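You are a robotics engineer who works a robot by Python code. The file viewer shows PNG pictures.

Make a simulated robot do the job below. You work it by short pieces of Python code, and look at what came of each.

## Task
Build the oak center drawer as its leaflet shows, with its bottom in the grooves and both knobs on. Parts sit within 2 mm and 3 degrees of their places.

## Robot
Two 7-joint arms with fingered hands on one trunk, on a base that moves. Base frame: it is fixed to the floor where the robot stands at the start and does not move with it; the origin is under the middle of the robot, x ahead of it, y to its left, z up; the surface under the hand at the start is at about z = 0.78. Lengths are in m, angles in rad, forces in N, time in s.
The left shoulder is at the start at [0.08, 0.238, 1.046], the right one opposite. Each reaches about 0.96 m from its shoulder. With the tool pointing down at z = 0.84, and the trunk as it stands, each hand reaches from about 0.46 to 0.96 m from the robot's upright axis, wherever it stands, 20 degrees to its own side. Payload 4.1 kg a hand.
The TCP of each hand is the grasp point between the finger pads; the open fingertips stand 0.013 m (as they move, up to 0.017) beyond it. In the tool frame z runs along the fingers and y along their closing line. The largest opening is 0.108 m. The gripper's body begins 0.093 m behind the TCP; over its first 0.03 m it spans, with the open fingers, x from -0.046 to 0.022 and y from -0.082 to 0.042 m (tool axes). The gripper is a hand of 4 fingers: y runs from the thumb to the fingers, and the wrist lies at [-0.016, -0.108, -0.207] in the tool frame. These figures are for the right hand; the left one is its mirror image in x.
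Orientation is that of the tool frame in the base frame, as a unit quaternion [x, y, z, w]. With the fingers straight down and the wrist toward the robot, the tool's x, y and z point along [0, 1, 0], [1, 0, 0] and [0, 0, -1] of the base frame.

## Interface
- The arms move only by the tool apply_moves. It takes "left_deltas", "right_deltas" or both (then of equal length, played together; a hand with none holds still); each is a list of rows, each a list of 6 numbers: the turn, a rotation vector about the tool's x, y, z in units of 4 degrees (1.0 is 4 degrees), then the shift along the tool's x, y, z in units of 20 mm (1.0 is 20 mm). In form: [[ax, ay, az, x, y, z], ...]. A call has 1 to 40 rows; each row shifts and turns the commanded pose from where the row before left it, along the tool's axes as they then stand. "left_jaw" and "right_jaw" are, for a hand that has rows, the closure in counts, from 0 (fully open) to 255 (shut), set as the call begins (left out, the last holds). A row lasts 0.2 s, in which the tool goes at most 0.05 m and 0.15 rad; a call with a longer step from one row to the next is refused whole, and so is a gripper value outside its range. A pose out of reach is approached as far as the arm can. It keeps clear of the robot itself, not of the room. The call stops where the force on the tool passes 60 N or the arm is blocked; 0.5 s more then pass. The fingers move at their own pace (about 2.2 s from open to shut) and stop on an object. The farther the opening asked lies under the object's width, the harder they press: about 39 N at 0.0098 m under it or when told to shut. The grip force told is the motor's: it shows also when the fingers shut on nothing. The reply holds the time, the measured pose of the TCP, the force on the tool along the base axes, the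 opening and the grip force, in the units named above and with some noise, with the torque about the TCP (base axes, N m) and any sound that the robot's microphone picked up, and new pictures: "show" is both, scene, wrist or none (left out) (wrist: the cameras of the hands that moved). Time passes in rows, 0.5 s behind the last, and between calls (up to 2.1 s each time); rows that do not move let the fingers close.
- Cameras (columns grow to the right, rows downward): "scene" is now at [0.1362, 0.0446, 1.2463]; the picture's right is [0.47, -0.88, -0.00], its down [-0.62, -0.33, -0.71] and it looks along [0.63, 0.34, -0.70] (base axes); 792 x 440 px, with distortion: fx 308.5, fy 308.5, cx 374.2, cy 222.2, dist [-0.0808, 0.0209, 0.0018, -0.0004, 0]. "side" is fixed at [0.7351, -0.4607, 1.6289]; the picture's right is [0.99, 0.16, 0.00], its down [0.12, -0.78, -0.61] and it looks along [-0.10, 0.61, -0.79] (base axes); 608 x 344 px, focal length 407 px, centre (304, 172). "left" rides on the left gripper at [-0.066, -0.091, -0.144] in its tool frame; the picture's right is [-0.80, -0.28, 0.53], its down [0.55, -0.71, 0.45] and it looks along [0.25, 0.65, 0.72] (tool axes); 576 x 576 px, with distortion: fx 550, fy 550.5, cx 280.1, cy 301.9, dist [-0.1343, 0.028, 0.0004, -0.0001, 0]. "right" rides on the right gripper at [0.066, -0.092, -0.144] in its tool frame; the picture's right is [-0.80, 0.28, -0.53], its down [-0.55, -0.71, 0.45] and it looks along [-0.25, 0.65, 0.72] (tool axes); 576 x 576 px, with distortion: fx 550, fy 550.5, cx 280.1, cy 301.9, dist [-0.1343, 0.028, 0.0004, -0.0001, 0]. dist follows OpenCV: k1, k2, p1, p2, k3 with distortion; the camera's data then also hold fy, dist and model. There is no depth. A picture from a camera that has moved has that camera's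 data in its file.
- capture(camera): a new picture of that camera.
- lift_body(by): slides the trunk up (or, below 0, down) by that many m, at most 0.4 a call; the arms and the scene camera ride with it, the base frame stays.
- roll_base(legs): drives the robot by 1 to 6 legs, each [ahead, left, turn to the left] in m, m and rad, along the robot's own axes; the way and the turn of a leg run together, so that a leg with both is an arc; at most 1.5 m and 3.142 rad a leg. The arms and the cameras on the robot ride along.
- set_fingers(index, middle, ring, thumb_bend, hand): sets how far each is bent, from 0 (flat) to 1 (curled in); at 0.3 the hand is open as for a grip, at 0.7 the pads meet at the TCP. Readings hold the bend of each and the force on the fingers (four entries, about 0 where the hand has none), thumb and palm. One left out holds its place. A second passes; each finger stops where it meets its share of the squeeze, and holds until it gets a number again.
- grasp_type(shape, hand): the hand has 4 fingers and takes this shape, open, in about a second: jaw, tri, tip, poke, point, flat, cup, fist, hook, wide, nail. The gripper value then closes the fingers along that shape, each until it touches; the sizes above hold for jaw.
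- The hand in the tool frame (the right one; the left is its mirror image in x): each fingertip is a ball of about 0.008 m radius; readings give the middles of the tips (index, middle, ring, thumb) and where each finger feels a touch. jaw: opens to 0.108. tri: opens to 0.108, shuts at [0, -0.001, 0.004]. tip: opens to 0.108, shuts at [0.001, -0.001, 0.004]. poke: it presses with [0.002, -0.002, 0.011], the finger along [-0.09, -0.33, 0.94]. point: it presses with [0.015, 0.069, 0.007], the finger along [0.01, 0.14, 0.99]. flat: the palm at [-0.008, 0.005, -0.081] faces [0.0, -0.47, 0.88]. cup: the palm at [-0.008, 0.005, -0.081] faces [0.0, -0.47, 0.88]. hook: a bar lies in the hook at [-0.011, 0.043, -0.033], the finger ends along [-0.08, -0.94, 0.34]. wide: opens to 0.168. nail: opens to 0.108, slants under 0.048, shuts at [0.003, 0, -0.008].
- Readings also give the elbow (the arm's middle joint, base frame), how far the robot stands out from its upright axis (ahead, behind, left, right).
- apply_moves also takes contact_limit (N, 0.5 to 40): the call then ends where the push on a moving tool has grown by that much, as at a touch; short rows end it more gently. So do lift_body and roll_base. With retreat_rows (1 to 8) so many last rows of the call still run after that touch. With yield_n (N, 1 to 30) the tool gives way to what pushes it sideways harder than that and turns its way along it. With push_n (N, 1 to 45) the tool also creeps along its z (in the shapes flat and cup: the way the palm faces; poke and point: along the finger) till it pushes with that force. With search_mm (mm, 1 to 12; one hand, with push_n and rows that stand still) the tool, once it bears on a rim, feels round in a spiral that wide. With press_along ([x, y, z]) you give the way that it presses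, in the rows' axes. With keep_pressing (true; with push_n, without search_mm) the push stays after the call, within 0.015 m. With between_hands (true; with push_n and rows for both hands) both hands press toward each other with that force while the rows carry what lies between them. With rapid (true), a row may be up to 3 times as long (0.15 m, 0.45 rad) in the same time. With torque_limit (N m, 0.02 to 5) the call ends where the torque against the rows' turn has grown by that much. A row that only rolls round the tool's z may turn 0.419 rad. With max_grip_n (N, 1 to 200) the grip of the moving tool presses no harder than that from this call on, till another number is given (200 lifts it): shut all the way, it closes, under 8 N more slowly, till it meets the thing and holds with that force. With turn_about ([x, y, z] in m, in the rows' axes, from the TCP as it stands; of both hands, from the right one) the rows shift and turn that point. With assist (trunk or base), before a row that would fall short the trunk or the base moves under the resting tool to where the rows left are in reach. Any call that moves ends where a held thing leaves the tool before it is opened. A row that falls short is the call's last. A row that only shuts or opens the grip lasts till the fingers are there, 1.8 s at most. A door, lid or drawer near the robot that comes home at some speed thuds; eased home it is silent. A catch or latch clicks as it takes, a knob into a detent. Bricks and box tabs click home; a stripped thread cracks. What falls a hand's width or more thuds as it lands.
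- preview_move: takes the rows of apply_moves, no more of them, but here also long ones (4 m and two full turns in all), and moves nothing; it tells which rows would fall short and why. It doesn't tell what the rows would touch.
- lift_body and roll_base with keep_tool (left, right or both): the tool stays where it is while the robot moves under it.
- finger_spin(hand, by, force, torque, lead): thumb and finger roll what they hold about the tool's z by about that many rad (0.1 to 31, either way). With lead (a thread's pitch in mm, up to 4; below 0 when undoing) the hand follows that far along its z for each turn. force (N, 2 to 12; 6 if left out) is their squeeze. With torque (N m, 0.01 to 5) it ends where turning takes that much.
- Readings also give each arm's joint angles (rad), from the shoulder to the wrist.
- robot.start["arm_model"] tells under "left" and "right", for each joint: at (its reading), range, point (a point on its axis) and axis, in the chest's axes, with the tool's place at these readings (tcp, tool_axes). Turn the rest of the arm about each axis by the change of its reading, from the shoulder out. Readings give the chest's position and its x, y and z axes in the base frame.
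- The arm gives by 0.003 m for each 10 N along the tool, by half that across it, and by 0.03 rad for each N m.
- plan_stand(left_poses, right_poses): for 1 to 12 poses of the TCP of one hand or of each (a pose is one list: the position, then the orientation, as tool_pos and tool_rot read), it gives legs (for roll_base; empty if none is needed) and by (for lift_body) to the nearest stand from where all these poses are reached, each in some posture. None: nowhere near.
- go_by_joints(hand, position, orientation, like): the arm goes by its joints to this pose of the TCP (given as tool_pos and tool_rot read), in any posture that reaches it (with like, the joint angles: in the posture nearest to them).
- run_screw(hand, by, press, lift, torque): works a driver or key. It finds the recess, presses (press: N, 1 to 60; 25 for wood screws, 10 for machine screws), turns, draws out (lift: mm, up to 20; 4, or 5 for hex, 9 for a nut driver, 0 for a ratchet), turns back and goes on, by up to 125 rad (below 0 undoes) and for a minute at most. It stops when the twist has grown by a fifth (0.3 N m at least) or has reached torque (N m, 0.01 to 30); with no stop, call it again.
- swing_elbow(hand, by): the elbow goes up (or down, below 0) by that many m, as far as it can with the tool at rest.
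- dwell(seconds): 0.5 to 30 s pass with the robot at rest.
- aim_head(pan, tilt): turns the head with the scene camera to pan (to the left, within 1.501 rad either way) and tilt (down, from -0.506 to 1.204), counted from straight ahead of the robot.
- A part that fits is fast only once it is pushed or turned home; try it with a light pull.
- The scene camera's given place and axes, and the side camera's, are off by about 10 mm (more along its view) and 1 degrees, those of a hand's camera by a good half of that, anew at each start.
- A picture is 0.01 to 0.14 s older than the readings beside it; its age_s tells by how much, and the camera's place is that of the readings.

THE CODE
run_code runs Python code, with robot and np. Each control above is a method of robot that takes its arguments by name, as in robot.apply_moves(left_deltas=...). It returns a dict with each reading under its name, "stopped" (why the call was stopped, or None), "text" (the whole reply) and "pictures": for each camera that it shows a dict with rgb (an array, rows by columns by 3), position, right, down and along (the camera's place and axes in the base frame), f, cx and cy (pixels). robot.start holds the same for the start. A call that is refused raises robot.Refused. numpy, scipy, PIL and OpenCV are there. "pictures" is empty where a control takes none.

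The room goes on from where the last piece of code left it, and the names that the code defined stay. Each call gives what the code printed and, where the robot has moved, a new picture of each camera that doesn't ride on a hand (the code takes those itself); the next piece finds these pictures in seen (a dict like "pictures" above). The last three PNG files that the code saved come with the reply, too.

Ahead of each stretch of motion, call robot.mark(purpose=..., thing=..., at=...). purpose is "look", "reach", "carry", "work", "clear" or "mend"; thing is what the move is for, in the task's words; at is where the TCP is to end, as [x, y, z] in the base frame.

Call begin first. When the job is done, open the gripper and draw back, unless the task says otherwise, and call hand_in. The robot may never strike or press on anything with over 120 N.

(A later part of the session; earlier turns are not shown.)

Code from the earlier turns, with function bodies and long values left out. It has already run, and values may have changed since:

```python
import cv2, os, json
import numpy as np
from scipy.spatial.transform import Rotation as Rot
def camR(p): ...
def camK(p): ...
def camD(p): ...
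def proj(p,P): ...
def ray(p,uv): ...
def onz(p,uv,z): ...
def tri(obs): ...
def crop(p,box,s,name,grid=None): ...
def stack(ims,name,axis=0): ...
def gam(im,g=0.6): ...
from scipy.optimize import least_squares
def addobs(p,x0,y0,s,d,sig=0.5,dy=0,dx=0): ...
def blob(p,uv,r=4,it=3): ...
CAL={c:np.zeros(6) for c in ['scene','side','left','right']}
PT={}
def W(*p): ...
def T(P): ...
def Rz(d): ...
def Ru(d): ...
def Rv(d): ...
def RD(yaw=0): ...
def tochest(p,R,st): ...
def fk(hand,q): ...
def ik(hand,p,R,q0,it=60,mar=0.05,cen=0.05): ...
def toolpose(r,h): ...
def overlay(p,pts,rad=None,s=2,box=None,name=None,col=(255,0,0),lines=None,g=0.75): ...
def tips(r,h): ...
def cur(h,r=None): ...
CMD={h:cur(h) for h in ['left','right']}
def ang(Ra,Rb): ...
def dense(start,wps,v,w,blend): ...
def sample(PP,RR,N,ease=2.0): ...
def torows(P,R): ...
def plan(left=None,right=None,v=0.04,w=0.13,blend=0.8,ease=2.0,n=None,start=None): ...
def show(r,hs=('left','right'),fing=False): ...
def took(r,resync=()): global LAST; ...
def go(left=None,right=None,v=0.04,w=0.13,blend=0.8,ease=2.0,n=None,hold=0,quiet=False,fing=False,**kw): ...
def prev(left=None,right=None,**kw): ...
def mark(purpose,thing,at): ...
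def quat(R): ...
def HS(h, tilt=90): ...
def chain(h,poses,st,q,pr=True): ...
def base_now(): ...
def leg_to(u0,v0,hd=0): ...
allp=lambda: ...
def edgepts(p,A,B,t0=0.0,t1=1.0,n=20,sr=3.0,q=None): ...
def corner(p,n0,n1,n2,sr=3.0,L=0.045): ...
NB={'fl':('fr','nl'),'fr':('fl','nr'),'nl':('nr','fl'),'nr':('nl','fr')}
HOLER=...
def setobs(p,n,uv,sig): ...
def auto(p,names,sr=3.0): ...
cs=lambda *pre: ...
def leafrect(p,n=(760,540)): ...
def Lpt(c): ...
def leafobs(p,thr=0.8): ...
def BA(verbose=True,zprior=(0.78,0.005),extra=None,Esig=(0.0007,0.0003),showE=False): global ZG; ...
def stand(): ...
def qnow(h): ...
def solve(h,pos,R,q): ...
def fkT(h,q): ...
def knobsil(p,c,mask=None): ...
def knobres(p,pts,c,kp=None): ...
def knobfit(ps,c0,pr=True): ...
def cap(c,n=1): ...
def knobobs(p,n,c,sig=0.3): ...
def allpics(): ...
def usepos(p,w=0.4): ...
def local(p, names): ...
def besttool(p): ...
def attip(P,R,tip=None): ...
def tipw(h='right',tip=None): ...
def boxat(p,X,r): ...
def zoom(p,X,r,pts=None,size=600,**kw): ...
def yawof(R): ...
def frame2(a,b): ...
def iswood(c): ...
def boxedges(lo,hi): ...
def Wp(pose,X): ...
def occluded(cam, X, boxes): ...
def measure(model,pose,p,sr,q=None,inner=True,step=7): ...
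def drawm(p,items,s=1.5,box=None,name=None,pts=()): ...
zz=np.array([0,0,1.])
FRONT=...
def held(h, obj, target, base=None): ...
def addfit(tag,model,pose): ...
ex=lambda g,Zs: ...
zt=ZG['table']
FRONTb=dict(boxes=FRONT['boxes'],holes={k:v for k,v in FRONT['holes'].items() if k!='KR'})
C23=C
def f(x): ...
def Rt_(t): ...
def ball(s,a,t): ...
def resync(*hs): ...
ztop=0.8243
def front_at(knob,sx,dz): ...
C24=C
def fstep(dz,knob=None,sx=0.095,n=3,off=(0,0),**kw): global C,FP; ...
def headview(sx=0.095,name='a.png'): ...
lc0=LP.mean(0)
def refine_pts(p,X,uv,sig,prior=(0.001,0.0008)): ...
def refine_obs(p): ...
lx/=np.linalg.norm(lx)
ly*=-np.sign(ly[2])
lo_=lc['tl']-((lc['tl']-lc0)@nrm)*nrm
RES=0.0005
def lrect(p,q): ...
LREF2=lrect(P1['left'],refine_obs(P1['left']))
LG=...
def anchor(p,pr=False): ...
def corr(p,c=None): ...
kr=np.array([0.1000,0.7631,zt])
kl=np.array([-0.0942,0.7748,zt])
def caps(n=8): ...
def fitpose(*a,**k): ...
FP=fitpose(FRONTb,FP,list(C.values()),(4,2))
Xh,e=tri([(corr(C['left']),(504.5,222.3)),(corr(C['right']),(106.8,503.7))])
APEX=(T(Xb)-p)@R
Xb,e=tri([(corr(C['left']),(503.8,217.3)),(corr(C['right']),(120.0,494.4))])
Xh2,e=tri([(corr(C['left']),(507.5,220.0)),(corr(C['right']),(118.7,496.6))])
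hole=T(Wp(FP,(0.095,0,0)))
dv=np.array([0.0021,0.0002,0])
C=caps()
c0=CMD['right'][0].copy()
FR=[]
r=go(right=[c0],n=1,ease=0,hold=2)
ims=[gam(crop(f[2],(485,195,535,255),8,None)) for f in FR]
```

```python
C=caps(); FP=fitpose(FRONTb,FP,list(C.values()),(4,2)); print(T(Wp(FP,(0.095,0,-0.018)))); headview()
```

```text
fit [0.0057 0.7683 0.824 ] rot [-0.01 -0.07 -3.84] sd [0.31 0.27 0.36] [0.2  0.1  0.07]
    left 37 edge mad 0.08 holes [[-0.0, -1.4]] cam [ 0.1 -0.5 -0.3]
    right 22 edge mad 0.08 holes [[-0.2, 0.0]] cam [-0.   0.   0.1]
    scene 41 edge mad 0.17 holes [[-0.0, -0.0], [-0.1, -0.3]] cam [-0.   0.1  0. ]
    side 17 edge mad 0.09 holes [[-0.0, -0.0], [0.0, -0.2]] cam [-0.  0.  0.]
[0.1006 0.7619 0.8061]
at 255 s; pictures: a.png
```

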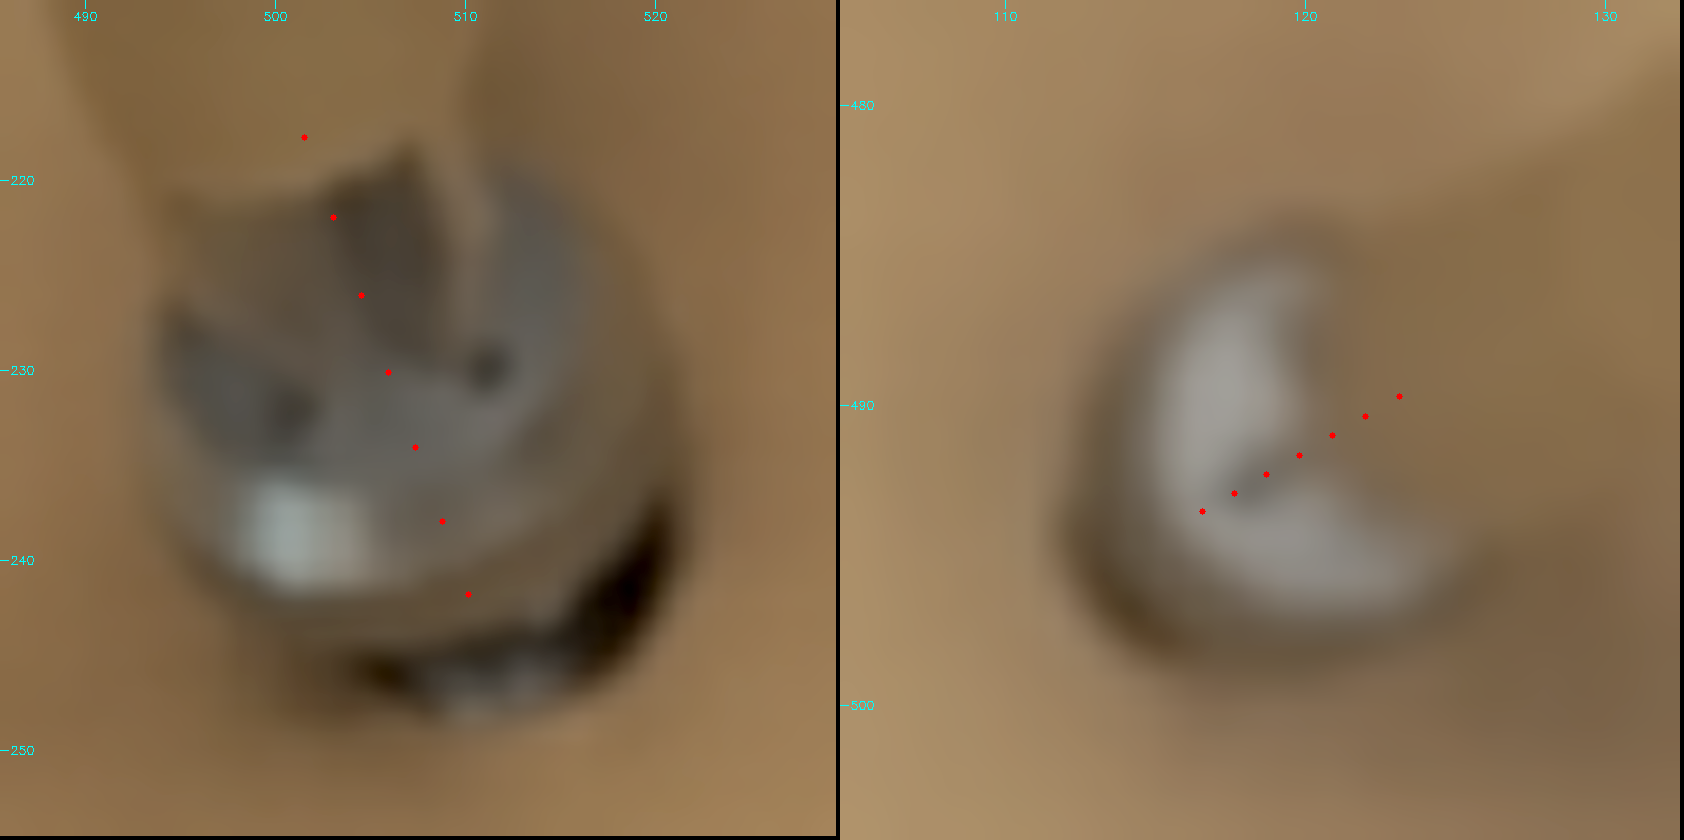

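```python
r=took(robot.run_screw(hand='right',by=110,press=16,lift=4),['right']); show(r,['left','right'],True); print(r['t'])
C=caps(); FP=fitpose(FRONTb,FP,list(C.values()),(6,3,2)); print(T(Wp(FP,(0.095,0,-0.018)))); headview()
```

```text
STOPPED: the bit climbs out: the screw is home, or wants a harder push
left p [0.0124 0.7628 0.8199] d(mm) [ 0.5 -0.1  2.1] dR [ 0.1  0.2 -0.6] F [-0.2 -0.   2.7] M [ 0.06 -0.08 -0.12] w 0.1052 g 39.0
   ff [24.0, 12.4, 7.7, 0.1, 43.8, 0.1] tips [[-0.0089, 0.0622, 0.004], [0.0084, 0.0608, 0.0046], [0.0274, 0.0602, 0.0007], [0.0075, -0.0609, 0.0006]] bend [0.3, 0.3, 0.31, 0.38]
right p [0.1005 0.763  0.9874] d(mm) [0. 0. 0.] dR [0. 0. 0.] F [-0.4 -0.4 -2.4] M [-0.01  0.02  0.01] w 0.0291 g 39.2
   ff [20.9, 11.6, 4.7, 0.0, 37.3, 0.0] tips [[0.0111, 0.0241, 0.0036], [-0.0097, 0.0256, 0.0044], [-0.0277, 0.0234, 0.0002], [-0.0022, -0.0257, 0.0033]] bend [0.58, 0.57, 0.59, 0.55]
  | left_touch: [[-0.009, 0.0559, -0.001], [0.0094, 0.0558, 0.0052], [0.0273, 0.0564, 0.0014], [0.0074, -0.0565, -0.0028]] | right_touch: [[0.0098, 0.0193, 0.0044], [-0.0102, 0.0207, 0.0039], [-0.0254, 0.0193, 0.0003], [-0.002, -0.0212, 0.0033]] | turned: 0.0
285.3
fit [0.0057 0.7678 0.824 ] rot [ 0.28 -0.12 -4.44] sd [0.3  0.25 0.32] [0.19 0.1  0.07]
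    left 37 edge mad 0.08 holes [[-0.1, -1.6]] cam [-0.1 -0.2  0. ]
    right 21 edge mad 0.14 holes [[-0.3, 0.1]] cam [ 0.2 -0.  -0.1]
    scene 41 edge mad 0.19 holes [[0.0, -0.0], [-0.1, -0.1]] cam [-0.  0.  0.]
    side 17 edge mad 0.09 holes [[-0.0, -0.0], [0.1, -0.1]] cam [-0.  0.  0.]
[0.1005 0.7605 0.8062]
at 285 s; pictures: scene, side, a.png
```

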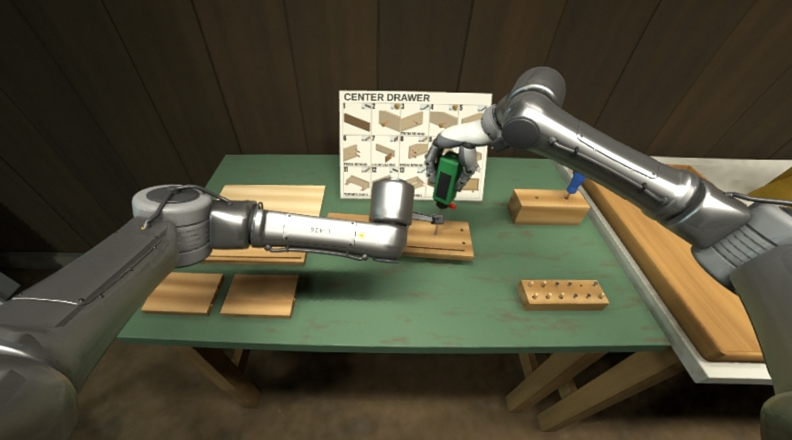

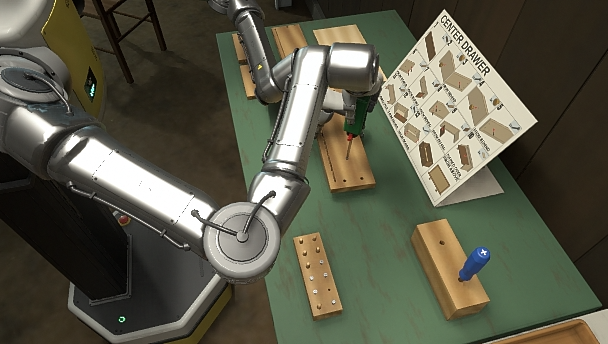

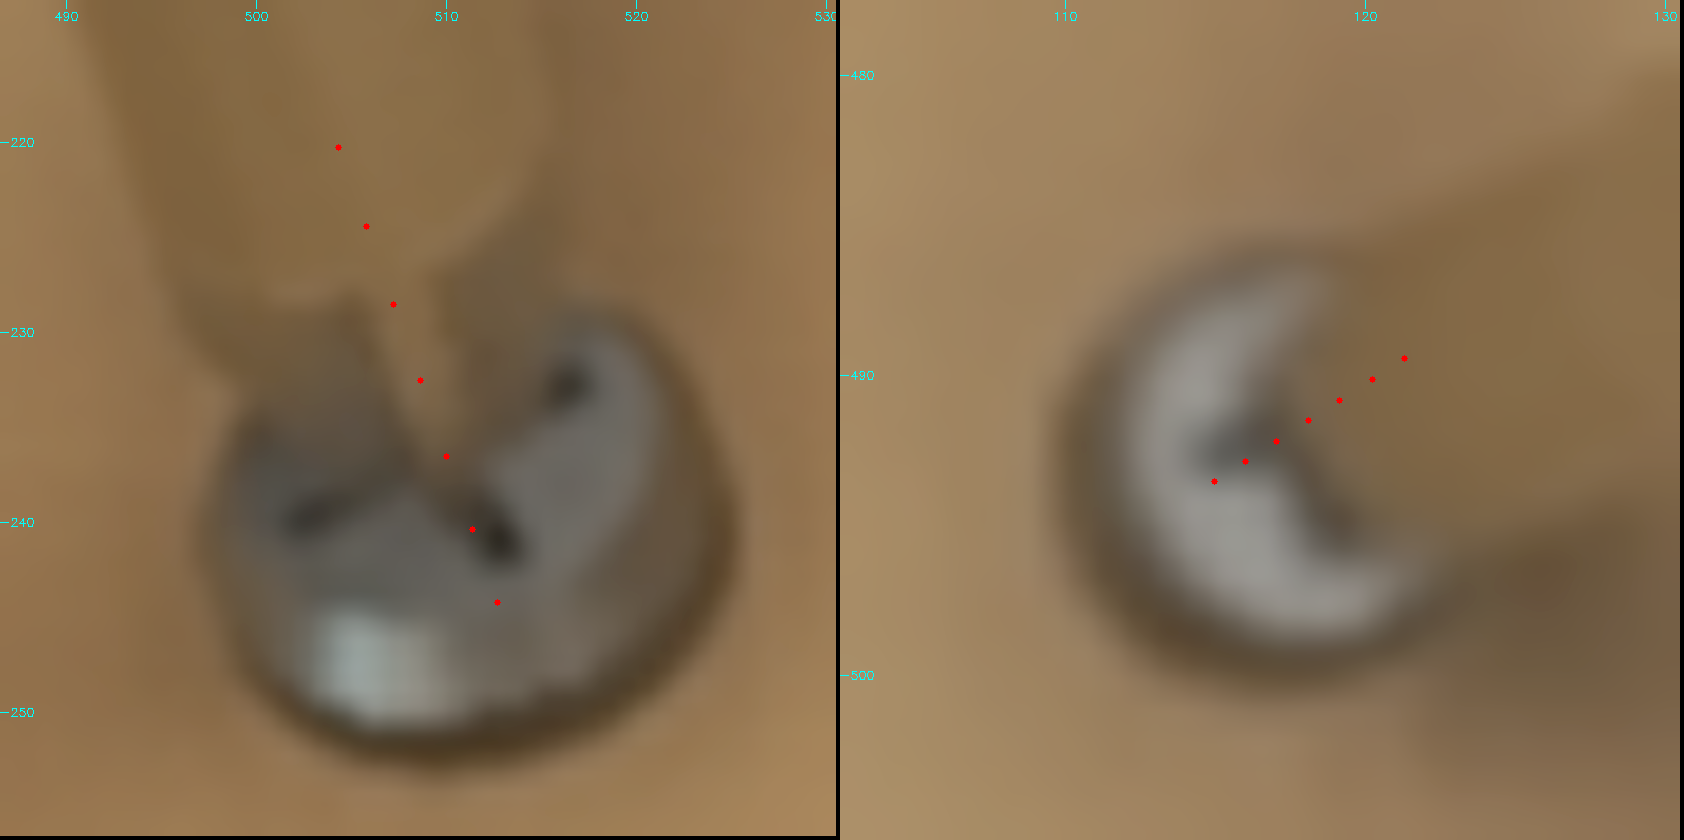

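```python
mark('carry','front board',(0.0,0.67,0.84))
resync('left')
PS=Rz(-90); tgt=(np.array([0.005,0.7748-0.095,ztop+0.02]),PS); tl=held('left',FP,tgt)
s5=T(PT['f5']); RP=RD(15); tr=attip(s5+[0,0,0.02],RP,APEX)
rw=[CMD['right'][0]+[0,0,0.05],((0.28,0.70,1.05),RD(30)),(tr[0]+[0,0,0.03],RP),tr]
lw=[CMD['left'][0]+[0,0,0.001],CMD['left'][0]+[0,0,0.022],(CMD['left'][0]+[0,-0.02,0.024],Rz(-10)@CMD['left'][1]),tl]
prev(left=lw,right=rw,v=0.02,w=0.08)
go(left=lw,right=rw,v=0.02,w=0.08,fing=True)
C=caps(); C25=C
FP=fitpose(FRONTb,tgt,list(C.values()),(16,6,2))
X=W(tipw(tip=APEX))
stack([drawm(C['left'],[(FRONT,FP)]),overlay(C['right'],[X,PT['f5']],s=1.5)],'a.png',1);
stack([zoom(C[c],X+[0,0,0.03],r,[X,PT['f5']]) for c,r in(('right',60),('scene',25),('side',25))],'b.png',1); print([boxat(C[c],X+[0,0,0.03],r) for c,r in(('right',60),('scene',25),('side',25))])
```

```text
25 rows: every row is in reach
left fingertips at the last pose, as now bent (base frame): [[0.635, 0.207, 0.834], [0.651, 0.215, 0.832], [0.668, 0.223, 0.836], [0.599, 0.327, 0.835]]
right fingertips at the last pose, as now bent (base frame): [[0.764, -0.14, 1.002], [0.778, -0.155, 1.002], [0.787, -0.171, 1.006], [0.732, -0.181, 1.003]]
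left p [-0.0011  0.674   0.8364] d(mm) [-1.6  1.2 -3.8] dR [-0.1  0.1 -0.4] F [-0.1  0.  -6.8] M [ 0.01 -0.01 -0.02] w 0.1058 g 38.7
   ff [24.9, 12.0, 7.0, 0.1, 43.0, 0.0] tips [[-0.0086, 0.0613, 0.0038], [0.0106, 0.0602, 0.0053], [0.0277, 0.0613, 0.0007], [0.0077, -0.0624, 0.0014]] bend [0.31, 0.3, 0.31, 0.38]
right p [0.448  0.6249 1.0066] d(mm) [1.3 0.8 0.9] dR [-0.1 -0.1  0.3] F [ 0.3 -0.1 -3.6] M [-0.01  0.04  0.  ] w 0.0291 g 38.5
   ff [21.0, 11.5, 4.9, 0.1, 36.8, 0.0] tips [[0.0111, 0.0241, 0.0036], [-0.0097, 0.0256, 0.0044], [-0.0277, 0.0234, 0.0002], [-0.0022, -0.0257, 0.0033]] bend [0.58, 0.57, 0.59, 0.55]
  | left_touch: [[-0.0081, 0.0561, 0.0013], [0.0102, 0.0557, 0.0055], [0.0282, 0.0561, 0.0011], [0.0079, -0.0552, -0.0025]] | right_touch: [[0.01, 0.0204, 0.0041], [-0.0098, 0.0213, 0.0042], [-0.0245, 0.0193, -0.0004], [-0.0017, -0.0224, 0.0029]] | left joints allow a turn about the tool's z of: [2.793, 0.0] | right joints allow a turn about the tool's z of: [2.443, -3.316]
fit [0.0035 0.6802 0.841 ] rot [  1.9    2.41 -89.36] sd [0.21 0.24 0.41] [0.07 0.19 0.05]
    left 44 edge mad 0.09 holes [[-0.1, -0.2]] cam [-0.1 -0.   1.1]
    right 0 edge mad 0.00 holes  cam [0. 0. 0.]
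    scene 43 edge mad 0.11 holes [[-0.5, 0.1], [0.1, 0.0], [-0.1, 0.0]] cam [-0. -0. -0.]
    side 41 edge mad 0.03 holes [[0.1, -0.0], [0.1, -0.0], [0.0, 0.0], [0.1, 0.1], [0.1, 0.0]] cam [ 0.  0. -0.]
[(71, 423, 191, 543), (583, 243, 633, 293), (310, 267, 360, 317)]
at 291 s; pictures: scene, side, a.png, b.png
```

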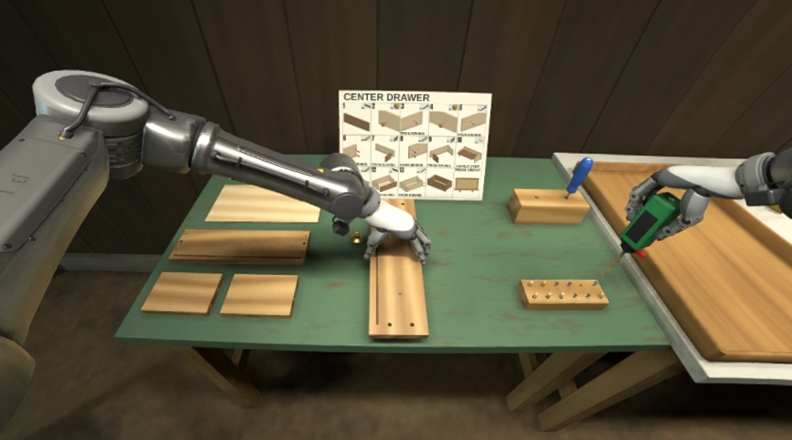

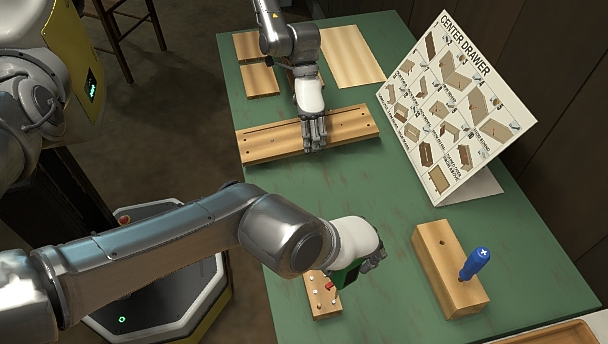

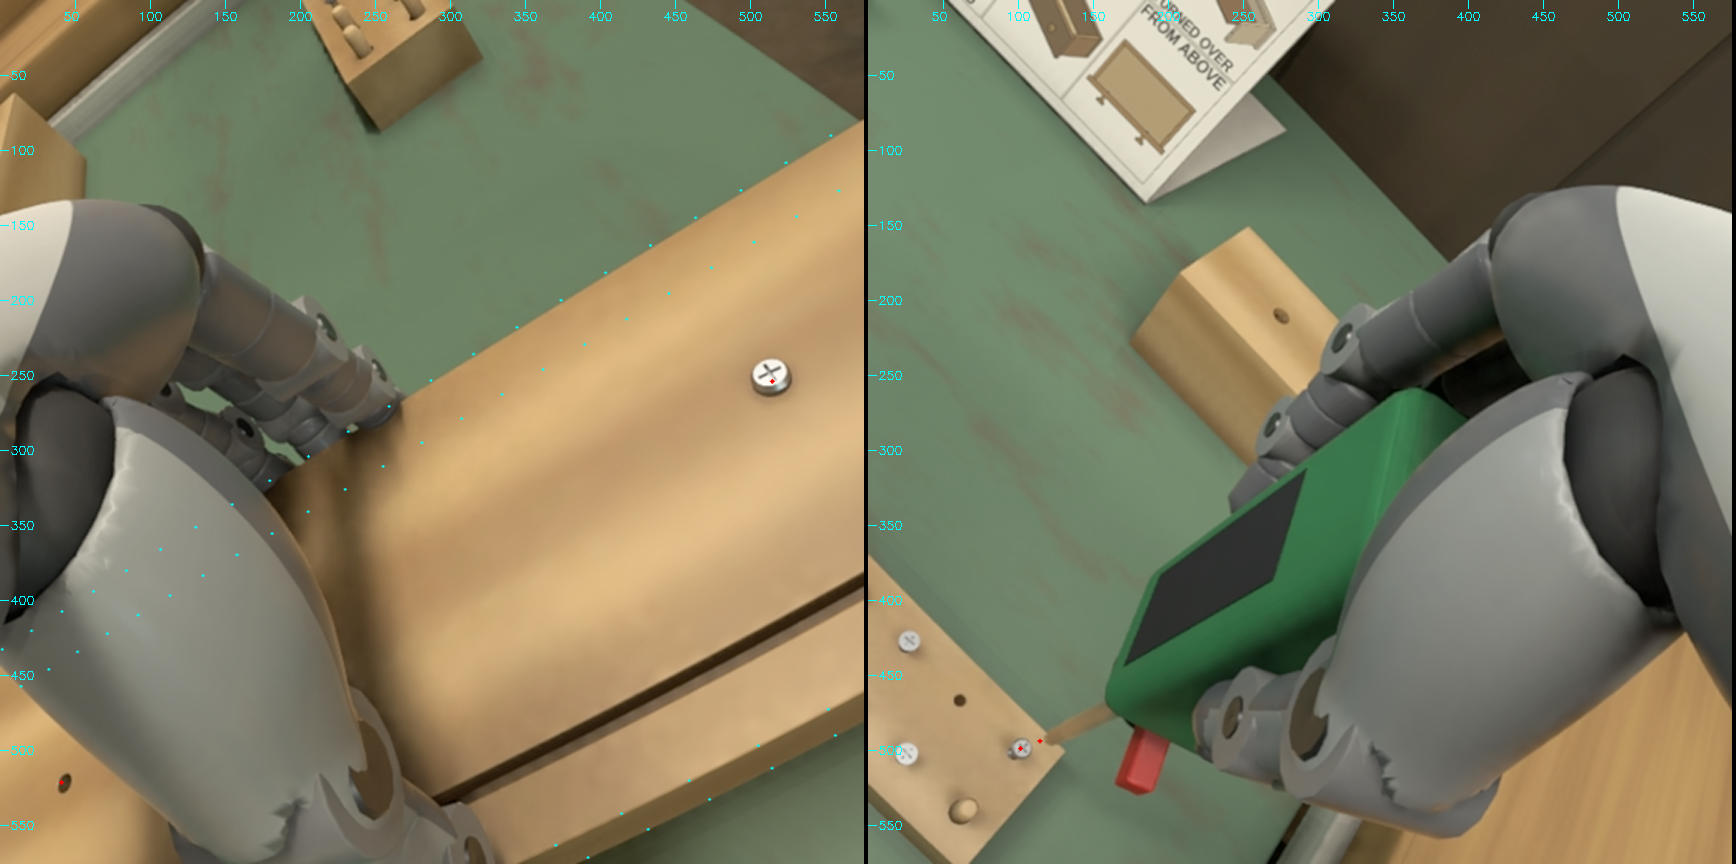

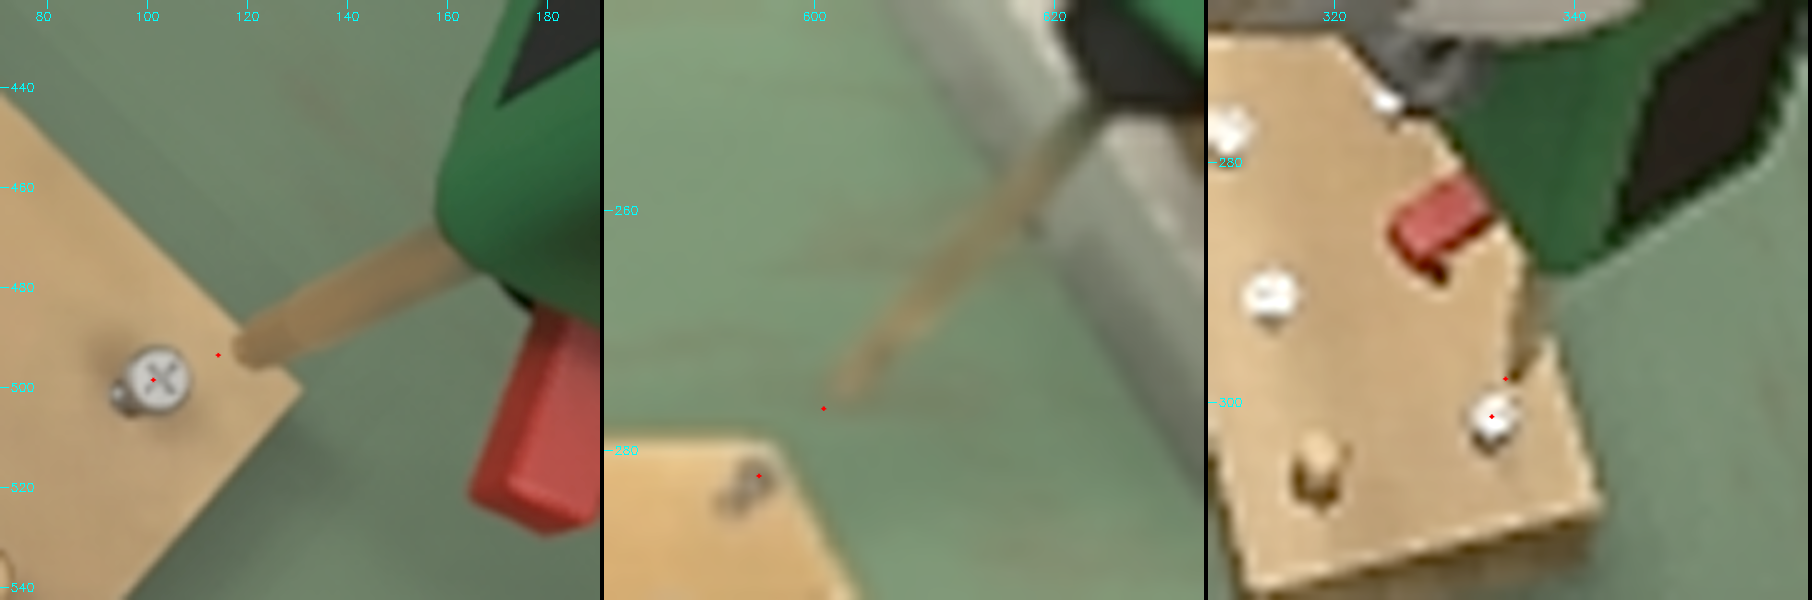

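```python
def axis_from(obs):
    N=[np.cross(*ray(corr(p),[a,b])) for p,a,b in obs]; N=np.array([n/np.linalg.norm(n) for n in N]); d=np.linalg.svd(N)[2][2]; d=T(d); return d*np.sign(d[2]),N@W(d)
Xb,e=tri([(corr(C['right']),(117.8,493.4)),(corr(C['scene']),(601.8,276.2)),(corr(C['side']),(334.8,298.3))]); print(T(Xb),e,np.linalg.norm(Xb-corr(C['right'])['position']))
ax,e=axis_from([(C['right'],(121,492),(162,472.5)),(C['scene'],(602.5,275),(623.5,251.5)),(C['side'],(335.2,297),(336.7,289.5))]); print(np.degrees(ax[:2]),e)
p,R=besttool(C['right']); print('axis in tool',-ax@R,'apex',(T(Xb)-p)@R)
ax2,e=axis_from([(C24['right'],(123,492.5),(163,473.5)),(C24['left'],(476,170),(402,2))]); print(-ax2@besttool(C24['right'])[1])
s5=T(onz(corr(C['right']),(102.1,498.2),PT['f5'][2])[0]); print(s5,T(PT['f5']))
knobfit([C['scene']],W(kl))
```

```text
[0.4498 0.6233 0.8451] [array([-0.5,  0.7]), array([-0.1, -0.2]), array([-0. ,  0.1])] 0.32491212083656157
[1.0976 0.2023] [-0.0089  0.0098  0.0049]
axis in tool [0.0202 0.0015 0.9998] apex [-0.0006 -0.0026  0.1624]
[0.0266 0.0054 0.9996]
[0.4473 0.6227 0.8226] [0.447  0.6222 0.8226]
knob [-0.094   0.7745  0.781 ] n 70 med 0.27 mad 0.32
at 291 s; pictures: none, as the robot has not moved
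```

```python
DAX=np.array([0.024,0.003,1.0]); DAX/=np.linalg.norm(DAX)
def RDrv(yaw): return RD(yaw)@Rot.align_vectors([[0,0,1.]],[DAX])[0].as_matrix()
APEX=np.array([-0.0006,-0.0026,0.1624])
def shiftto(h,Xnow,Xto,Rnew=None):
    p,R=CMD[h]; Rnew=R if Rnew is None else Rnew; return (np.array(Xto)+Rnew@R.T@(p-np.array(Xnow)),Rnew)
t=shiftto('right',T(Xb),s5+[0,0,0.004],RDrv(15))
mark('work','knob screw',t[0])
go(right=[t],v=0.006,ease=1,quiet=True)
r=took(robot.run_screw(hand='right',by=0.5,press=6,lift=20),['right']); show(r,['left','right']); print(r['t'],yawof(cur('right')[1]))
C=caps(); X=W(tipw(tip=APEX))
stack([zoom(C[c],X-[0,0,0.01],r,[X,PT['f5']]) for c,r in(('right',30),('scene',15),('side',15))],'b.png',1);
```

```text
left p [-0.001   0.6741  0.8363] d(mm) [-1.6  1.3 -3.9] dR [-0.1  0.2 -0.3] F [-0.2  0.1 -5.1] M [ 0.    0.03 -0.01] w 0.1041 g 39.2
right p [0.4403 0.6236 1.0011] d(mm) [0. 0. 0.] dR [0. 0. 0.] F [ 0.1  0.5 -3.5] M [-0.01  0.   -0.01] w 0.0291 g 39.0
  | left_mean force: [0.12, -0.03, -5.63] | left_touch: [[-0.0092, 0.0562, 0.0], [0.0089, 0.0566, 0.0046], [0.0267, 0.0557, 0.0008], [0.0065, -0.0561, -0.0016]] | right_mean force: [-0.17, 0.01, -3.17] | right_touch: [[0.0104, 0.0197, 0.0039], [-0.0106, 0.021, 0.0038], [-0.0253, 0.0183, -0.0002], [-0.0015, -0.0226, 0.0028]] | turned: 0.0
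323.5 15.202534928048433
at 323 s; pictures: scene, side, b.png
```

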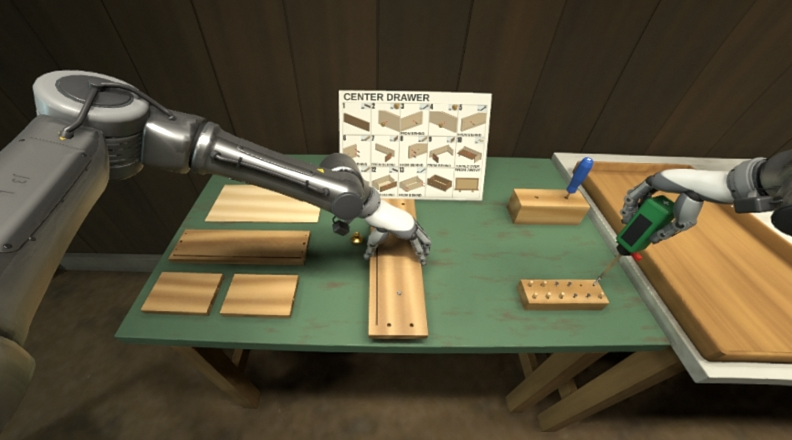

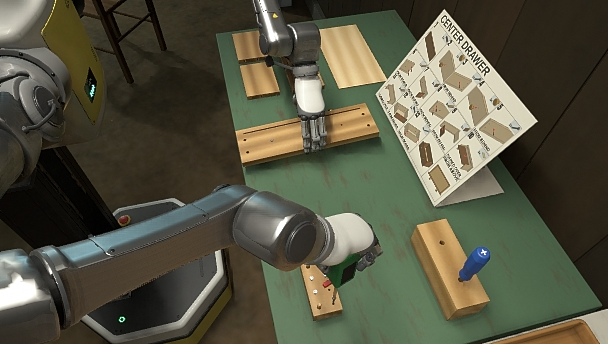

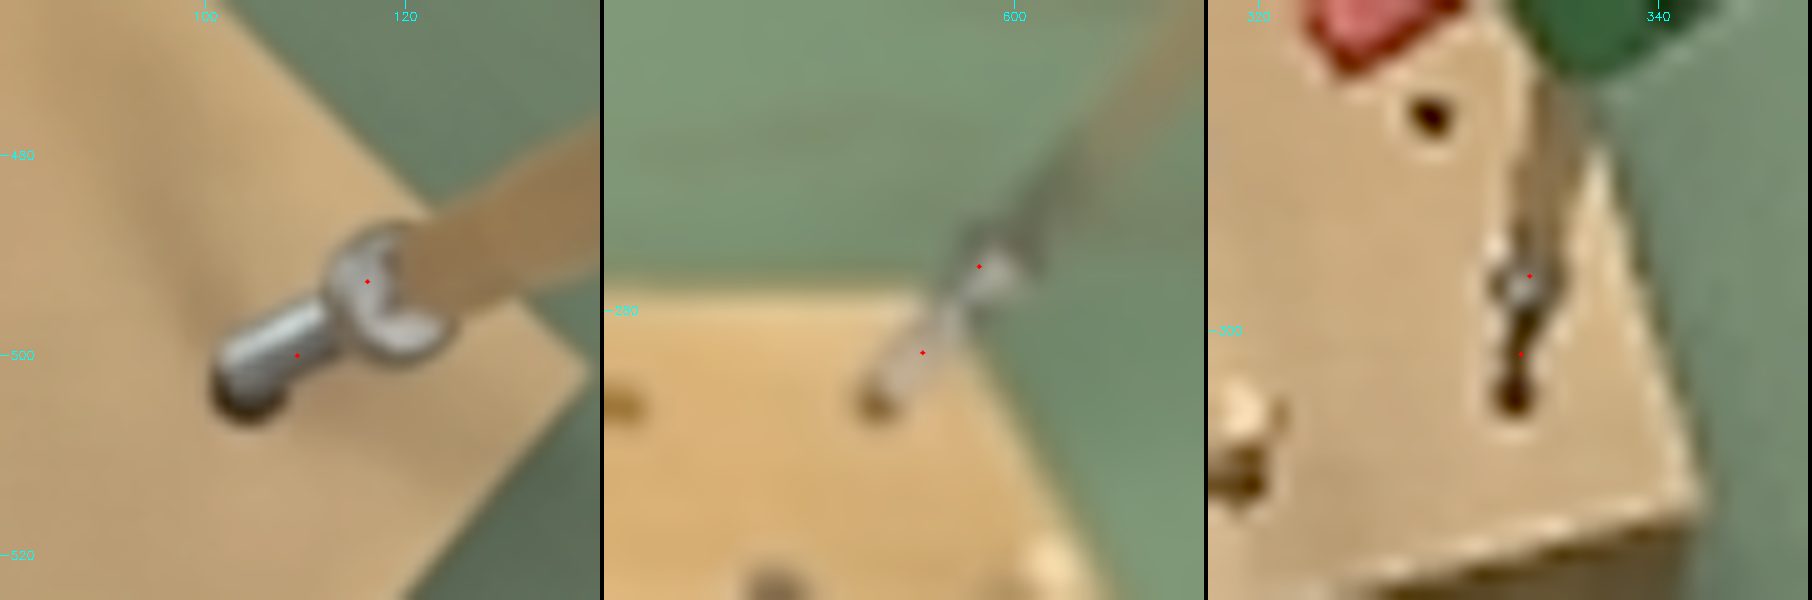

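```python
FP=fitpose(FRONTb,FP,list(C.values()),(5,2),pr=False)
kl=np.array([-0.0941,0.7747,zt]); KR_=Rz(-88)
FRONTb=dict(boxes=FRONT['boxes'],holes={k:v for k,v in FRONT['holes'].items() if k!='KR'})
tgt=front_at(kl,-0.095,0.005); tl=held('left',FP,tgt)
RY=RDrv(75); STIP=APEX+0.026*DAX; tr=attip(np.r_[kl[:2],ztop+0.03],RY,STIP)
lw=[(tl[0]+[0,0,0.007],tl[1]),tl]; rw=[CMD['right'][0]+[0,0,0.045],((0.2,0.74,1.07),RDrv(45)),(tr[0]+[0.05,0,0.015],RY),tr]
mark('carry','front board',tl[0])
r=prev(left=lw,right=rw,v=0.03,w=0.1)
if 'every row is in reach' in r['text']:
    go(left=lw,right=rw,v=0.03,w=0.1,hold=1)
    C=caps(); C26=C
    FP=fitpose(FRONTb,tgt,list(C.values()),(10,5,2)); print((T(Wp(FP,(-0.095,0,-0.018)))-np.r_[kl[:2],ztop-0.018])*1000)
    stack([drawm(C['left'],[(FRONT,FP)]),drawm(C['right'],[(FRONT,FP)])],'a.png',1);
```

```text
23 rows: every row is in reach
left fingertips at the last pose, as now bent (base frame): [[0.599, 0.295, 0.825], [0.615, 0.303, 0.822], [0.632, 0.311, 0.825], [0.561, 0.413, 0.824]]
right fingertips at the last pose, as now bent (base frame): [[0.654, 0.417, 1.038], [0.674, 0.422, 1.039], [0.692, 0.422, 1.043], [0.674, 0.369, 1.04]]
left p [-0.093   0.6744  0.8275] d(mm) [ 0.3  2.  -1.7] dR [-0.2 -0.  -0.1] F [ 0.8 -0.4 -5.1] M [-0.01  0.02 -0.02] w 0.1041 g 39.3
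right p [-0.0966  0.7682  1.0415] d(mm) [ 1.6 -3.  -1.1] dR [ 0.  -0.3 -0.2] F [-0.5  1.1 -4. ] M [-0.04 -0.02 -0.02] w 0.0291 g 39.2
  | left_touch: [[-0.0092, 0.0557, 0.0005], [0.0094, 0.0558, 0.0051], [0.0279, 0.0562, 0.0004], [0.0076, -0.055, -0.0025]] | right_touch: [[0.0103, 0.0201, 0.0037], [-0.0097, 0.021, 0.0042], [-0.0253, 0.0185, 0.0004], [-0.0022, -0.0215, 0.0036]] | left joints allow a turn about the tool's z of: [0.349, 0.0] | right joints allow a turn about the tool's z of: [3.316, -1.396]
fit [-0.0896  0.68    0.8305] rot [  0.42   0.29 -87.68] sd [0.26 0.31 0.37] [0.09 0.22 0.06]
    left 40 edge mad 0.13 holes [[-0.1, -0.3]] cam [-0.5  0.   0.1]
    right 19 edge mad 0.09 holes [[0.1, 0.5], [-0.1, -0.7]] cam [-0.3 -1.1 -0.3]
    scene 44 edge mad 0.11 holes [[-1.3, -0.2], [0.0, -0.0], [0.3, 0.0]] cam [0. 0. 0.]
    side 19 edge mad 0.10 holes [[0.2, 0.2], [0.2, -0.1], [-0.0, -0.3]] cam [0.  0.1 0. ]
[0.6472 0.3985 6.9441]
at 330 s; pictures: scene, side, a.png
```

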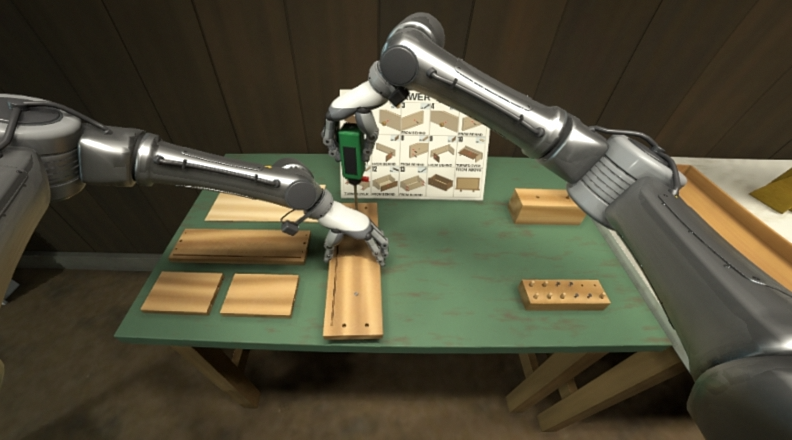

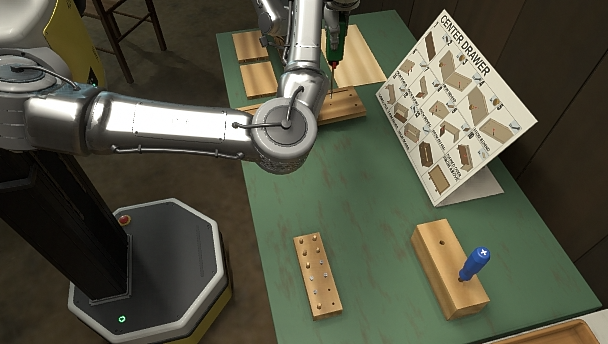

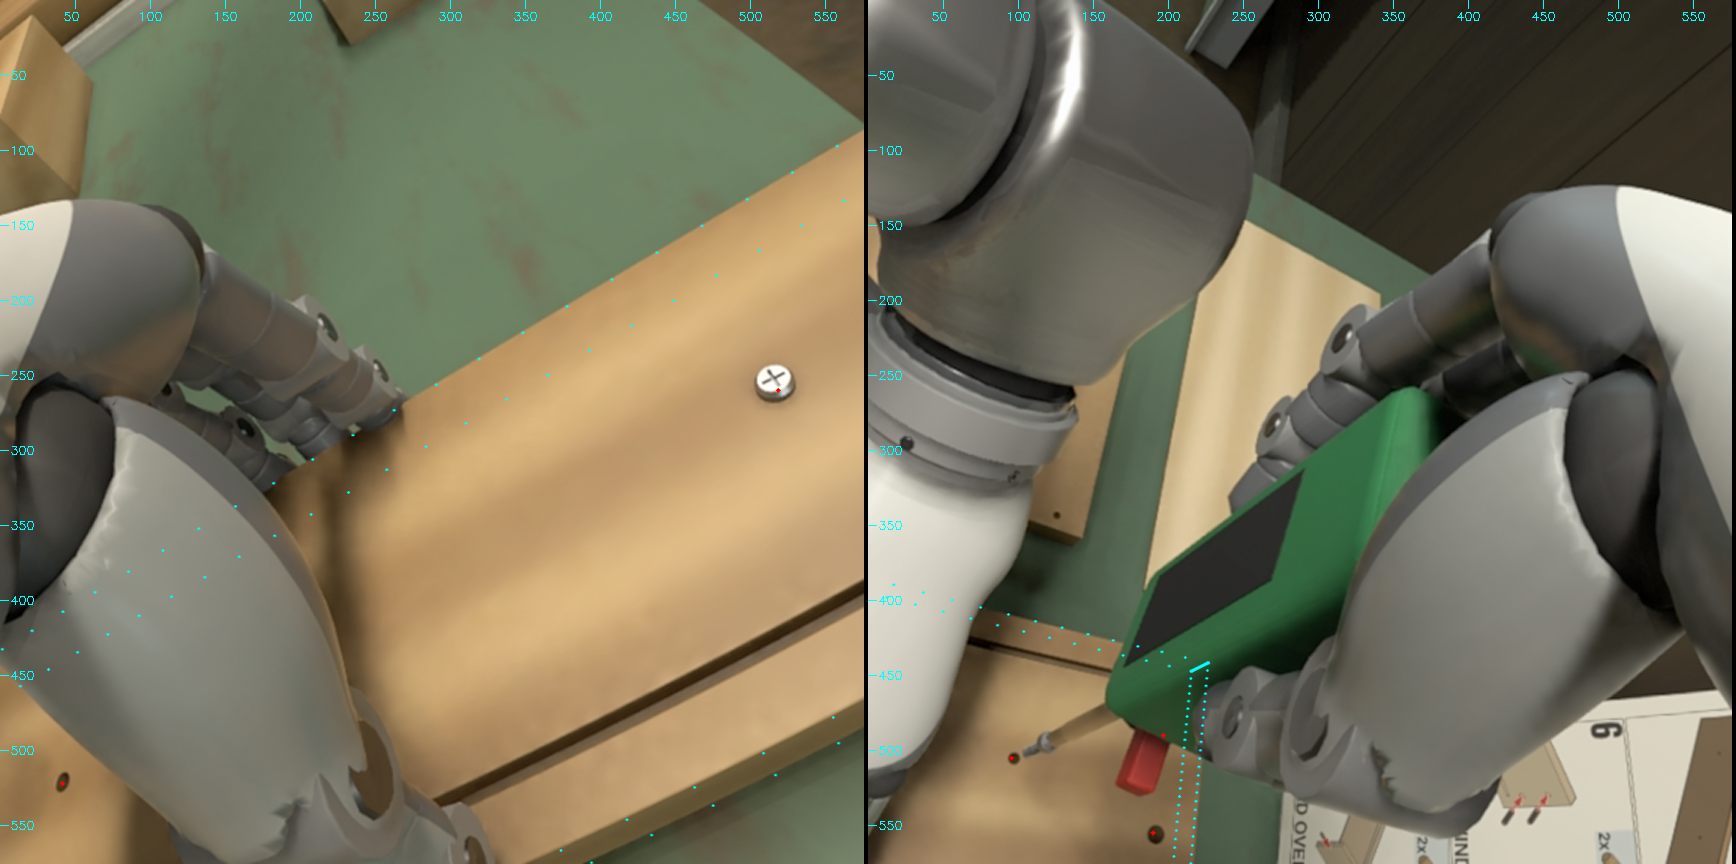

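```python
def rectfit(pre):
    c={k:T(PT[pre+'_'+k]) for k in NB}; o=np.mean(list(c.values()),0); x=c['fr']+c['nr']-c['fl']-c['nl']; y=c['fr']+c['fl']-c['nr']-c['nl']; a=np.arctan2(x[1],x[0])
    return o,Rz(np.degrees(a)),np.linalg.norm(x)/2,np.linalg.norm(y)/2
for pre in ['bk','A','B','bot','st','bl']: o,R,L_,W_=rectfit(pre); print(pre,o,np.degrees(np.arctan2(R[1,0],R[0,0])).round(2),round(L_,4),round(W_,4))
o,R,_,_=rectfit('bk'); print({n:((T(PT[n])-o)@R*1000).round(1) for n in ['bk_dL','bk_dR','bk_sRf','bk_sRn','bk_sLf','bk_sLn']})
STATIC={}
for pre in ['bk','A','B','bot','st','bl']:
    o,R,L_,W_=rectfit(pre); STATIC[pre]=(dict(boxes=[((-L_/2,-W_/2,zt-o[2]),(L_/2,W_/2,0))],holes={}),(o,R))
o,R=STATIC['bk'][1]
for n in ['bk_dL','bk_dR','bk_sRf','bk_sRn','bk_sLf','bk_sLn']: STATIC['bk'][0]['holes'][n]=((T(PT[n])-o)@R,zz,HOLER[n])
def anchor(p,pr=False):
    if p['name']=='side': return corr(p)
    p.pop('E',None); q=corr(p); X=[];UV=[]
    g=lrect(p,q); px=np.linalg.norm(lc0-q['position'])/q['f']/RES
    ref=cv2.GaussianBlur(LREF2,(0,0),max(0.8,0.8*np.sqrt(max(px*px-3.5,0.1)))); g=np.pad(cv2.GaussianBlur(g,(0,0),max(0.8,0.8*np.sqrt(max(3.5-px*px,0.1)))),20); h=20; m_=10
    for x,y in LG:
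        S=g[y-h+20-m_:y+h+21+m_,x-h+20-m_:x+h+21+m_]
        if (S<3).any(): continue
        m=cv2.matchTemplate(S,ref[y-h:y+h+1,x-h:x+h+1],cv2.TM_CCOEFF_NORMED); j,i=np.unravel_index(m.argmax(),m.shape)
        if m[j,i]<0.9 or min(i,j)==0 or max(i,j)==2*m_: continue
        dx=i-m_+0.5*(m[j,i-1]-m[j,i+1])/(m[j,i-1]-2*m[j,i]+m[j,i+1]); dy=j-m_+0.5*(m[j-1,i]-m[j+1,i])/(m[j-1,i]-2*m[j,i]+m[j+1,i])
        X.append(lo_+x*RES*lx+y*RES*ly); UV.append(proj(q,lo_+(x+dx)*RES*lx+(y+dy)*RES*ly)[0])
    nl=len(X); EX=[];EU=[];EN=[]
    for mod,po in STATIC.values():
        m=measure(mod,po,p,3 if p['name']!='scene' else 1.5,q,inner=False,step=12)
        if len(m['EX']): EX+=list(Wp(po,m['EX'])); EU+=list(m['EU']); EN+=list(m['EN'])
        if len(m['HX']): X+=list(Wp(po,m['HX'])); UV+=list(m['HU'])
    X,UV,EX,EU,EN=map(np.array,(X,UV,EX,EU,EN))
    def f(x):
        qq=corr(p,CAL[p['name']]+x); r=[]
        if len(X): r.append((proj(qq,X)-UV).ravel()/0.5)
        if len(EX): r.append(((proj(qq,EX)-EU)*EN).sum(1)/1.2)
        return np.concatenate(r+[x[:3]/0.001,x[3:]/0.0008])
    s=least_squares(f,np.zeros(6),x_scale=1e-3,loss='cauchy',f_scale=1.5); p['E']=x=s.x; p['na']=(nl,len(X)-nl,len(EX))
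    if pr: print(p['name'],p['na'],'mad %.2f'%np.median(np.abs(s.fun)),np.degrees(x[:3]).round(2),T(camR(p)@x[3:]*1000).round(1))
    return corr(p)
for p in C.values(): anchor(p,True)
FP=fitpose(FRONTb,FP,list(C.values()),(3,2)); print((T(Wp(FP,(-0.095,0,-0.018)))-np.r_[kl[:2],ztop-0.018])*1000)
Xk=Wp(FP,(-0.095,0,0))
print([T(onz(corr(p),blob(p,proj(corr(p),Xk)[0],r),Xk[2])[0]) for p,r in((C['right'],6),(C['side'],3))])
for p in (C23['right'],C23['scene'],C25['scene']): anchor(p); knobfit([p],W(kl))
X=W(tipw(tip=STIP))
stack([zoom(C[c],X,r,[X,Xk]) for c,r in(('right',30),('scene',15),('side',15))],'b.png',1); print([boxat(C[c],X,r) for c,r in(('right',30),('scene',15),('side',15))])
```

```text
bk [-0.3876  0.7429  0.7953] -0.06 0.34 0.1005
A [-0.4772  0.6024  0.796 ] -0.1 0.1505 0.1006
B [-0.2976  0.6025  0.7961] 0.01 0.1505 0.1005
bot [-0.3661  0.9168  0.7835] 0.05 0.3212 0.1611
st [0.4322 0.8776 0.8506] 0.09 0.1905 0.0703
bl [0.3722 0.6072 0.8119] -0.04 0.1805 0.0606
{'bk_dL': array([-162.7,    5.9,   -0. ]), 'bk_dR': array([162.3,   7.2,  -0. ]), 'bk_sRf': array([162.4,  34.1,  -0.1]), 'bk_sRn': array([162.3, -20. ,  -0. ]), 'bk_sLf': array([-162.7,   33.3,   -0. ]), 'bk_sLn': array([-162.6,  -20.8,   -0. ])}
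left (0, 0, 17) mad 0.11 [ 0.   -0.01 -0.01] [-0.1  0.   0.2]
right (0, 1, 22) mad 0.11 [ 0.02 -0.03 -0.  ] [-0.  -1.  -0.3]
scene (105, 2, 92) mad 0.14 [ 0.01 -0.01 -0.  ] [ 0.1  0.2 -0.1]
fit [-0.0895  0.6799  0.8306] rot [  0.42   0.25 -87.7 ] sd [0.2  0.24 0.35] [0.08 0.21 0.07]
    left 40 edge mad 0.11 holes [[-0.0, -0.4]] cam [-0.2 -0.3  0.1]
    right 19 edge mad 0.06 holes [[0.1, 0.5], [-0.1, -0.6]] cam [-0.  -0.1 -0.1]
    scene 44 edge mad 0.12 holes [[-1.2, -0.2], [-0.0, -0.0], [0.2, 0.0]] cam [0. 0. 0.]
    side 19 edge mad 0.09 holes [[0.2, 0.2], [0.2, -0.0], [-0.0, -0.2]] cam [ 0.   0.1 -0. ]
[0.8525 0.2392 7.0124]
[array([-0.0935,  0.7748,  0.8313]), array([-0.0942,  0.7745,  0.8313])]
knob [-0.0941  0.775   0.781 ] n 83 med -0.01 mad 0.17
knob [-0.094   0.7746  0.781 ] n 68 med -0.29 mad 0.44
knob [-0.0939  0.7743  0.781 ] n 70 med 0.27 mad 0.33
[(71, 472, 131, 532), (342, 205, 372, 235), (315, 83, 345, 113)]
at 330 s; pictures: b.png
```

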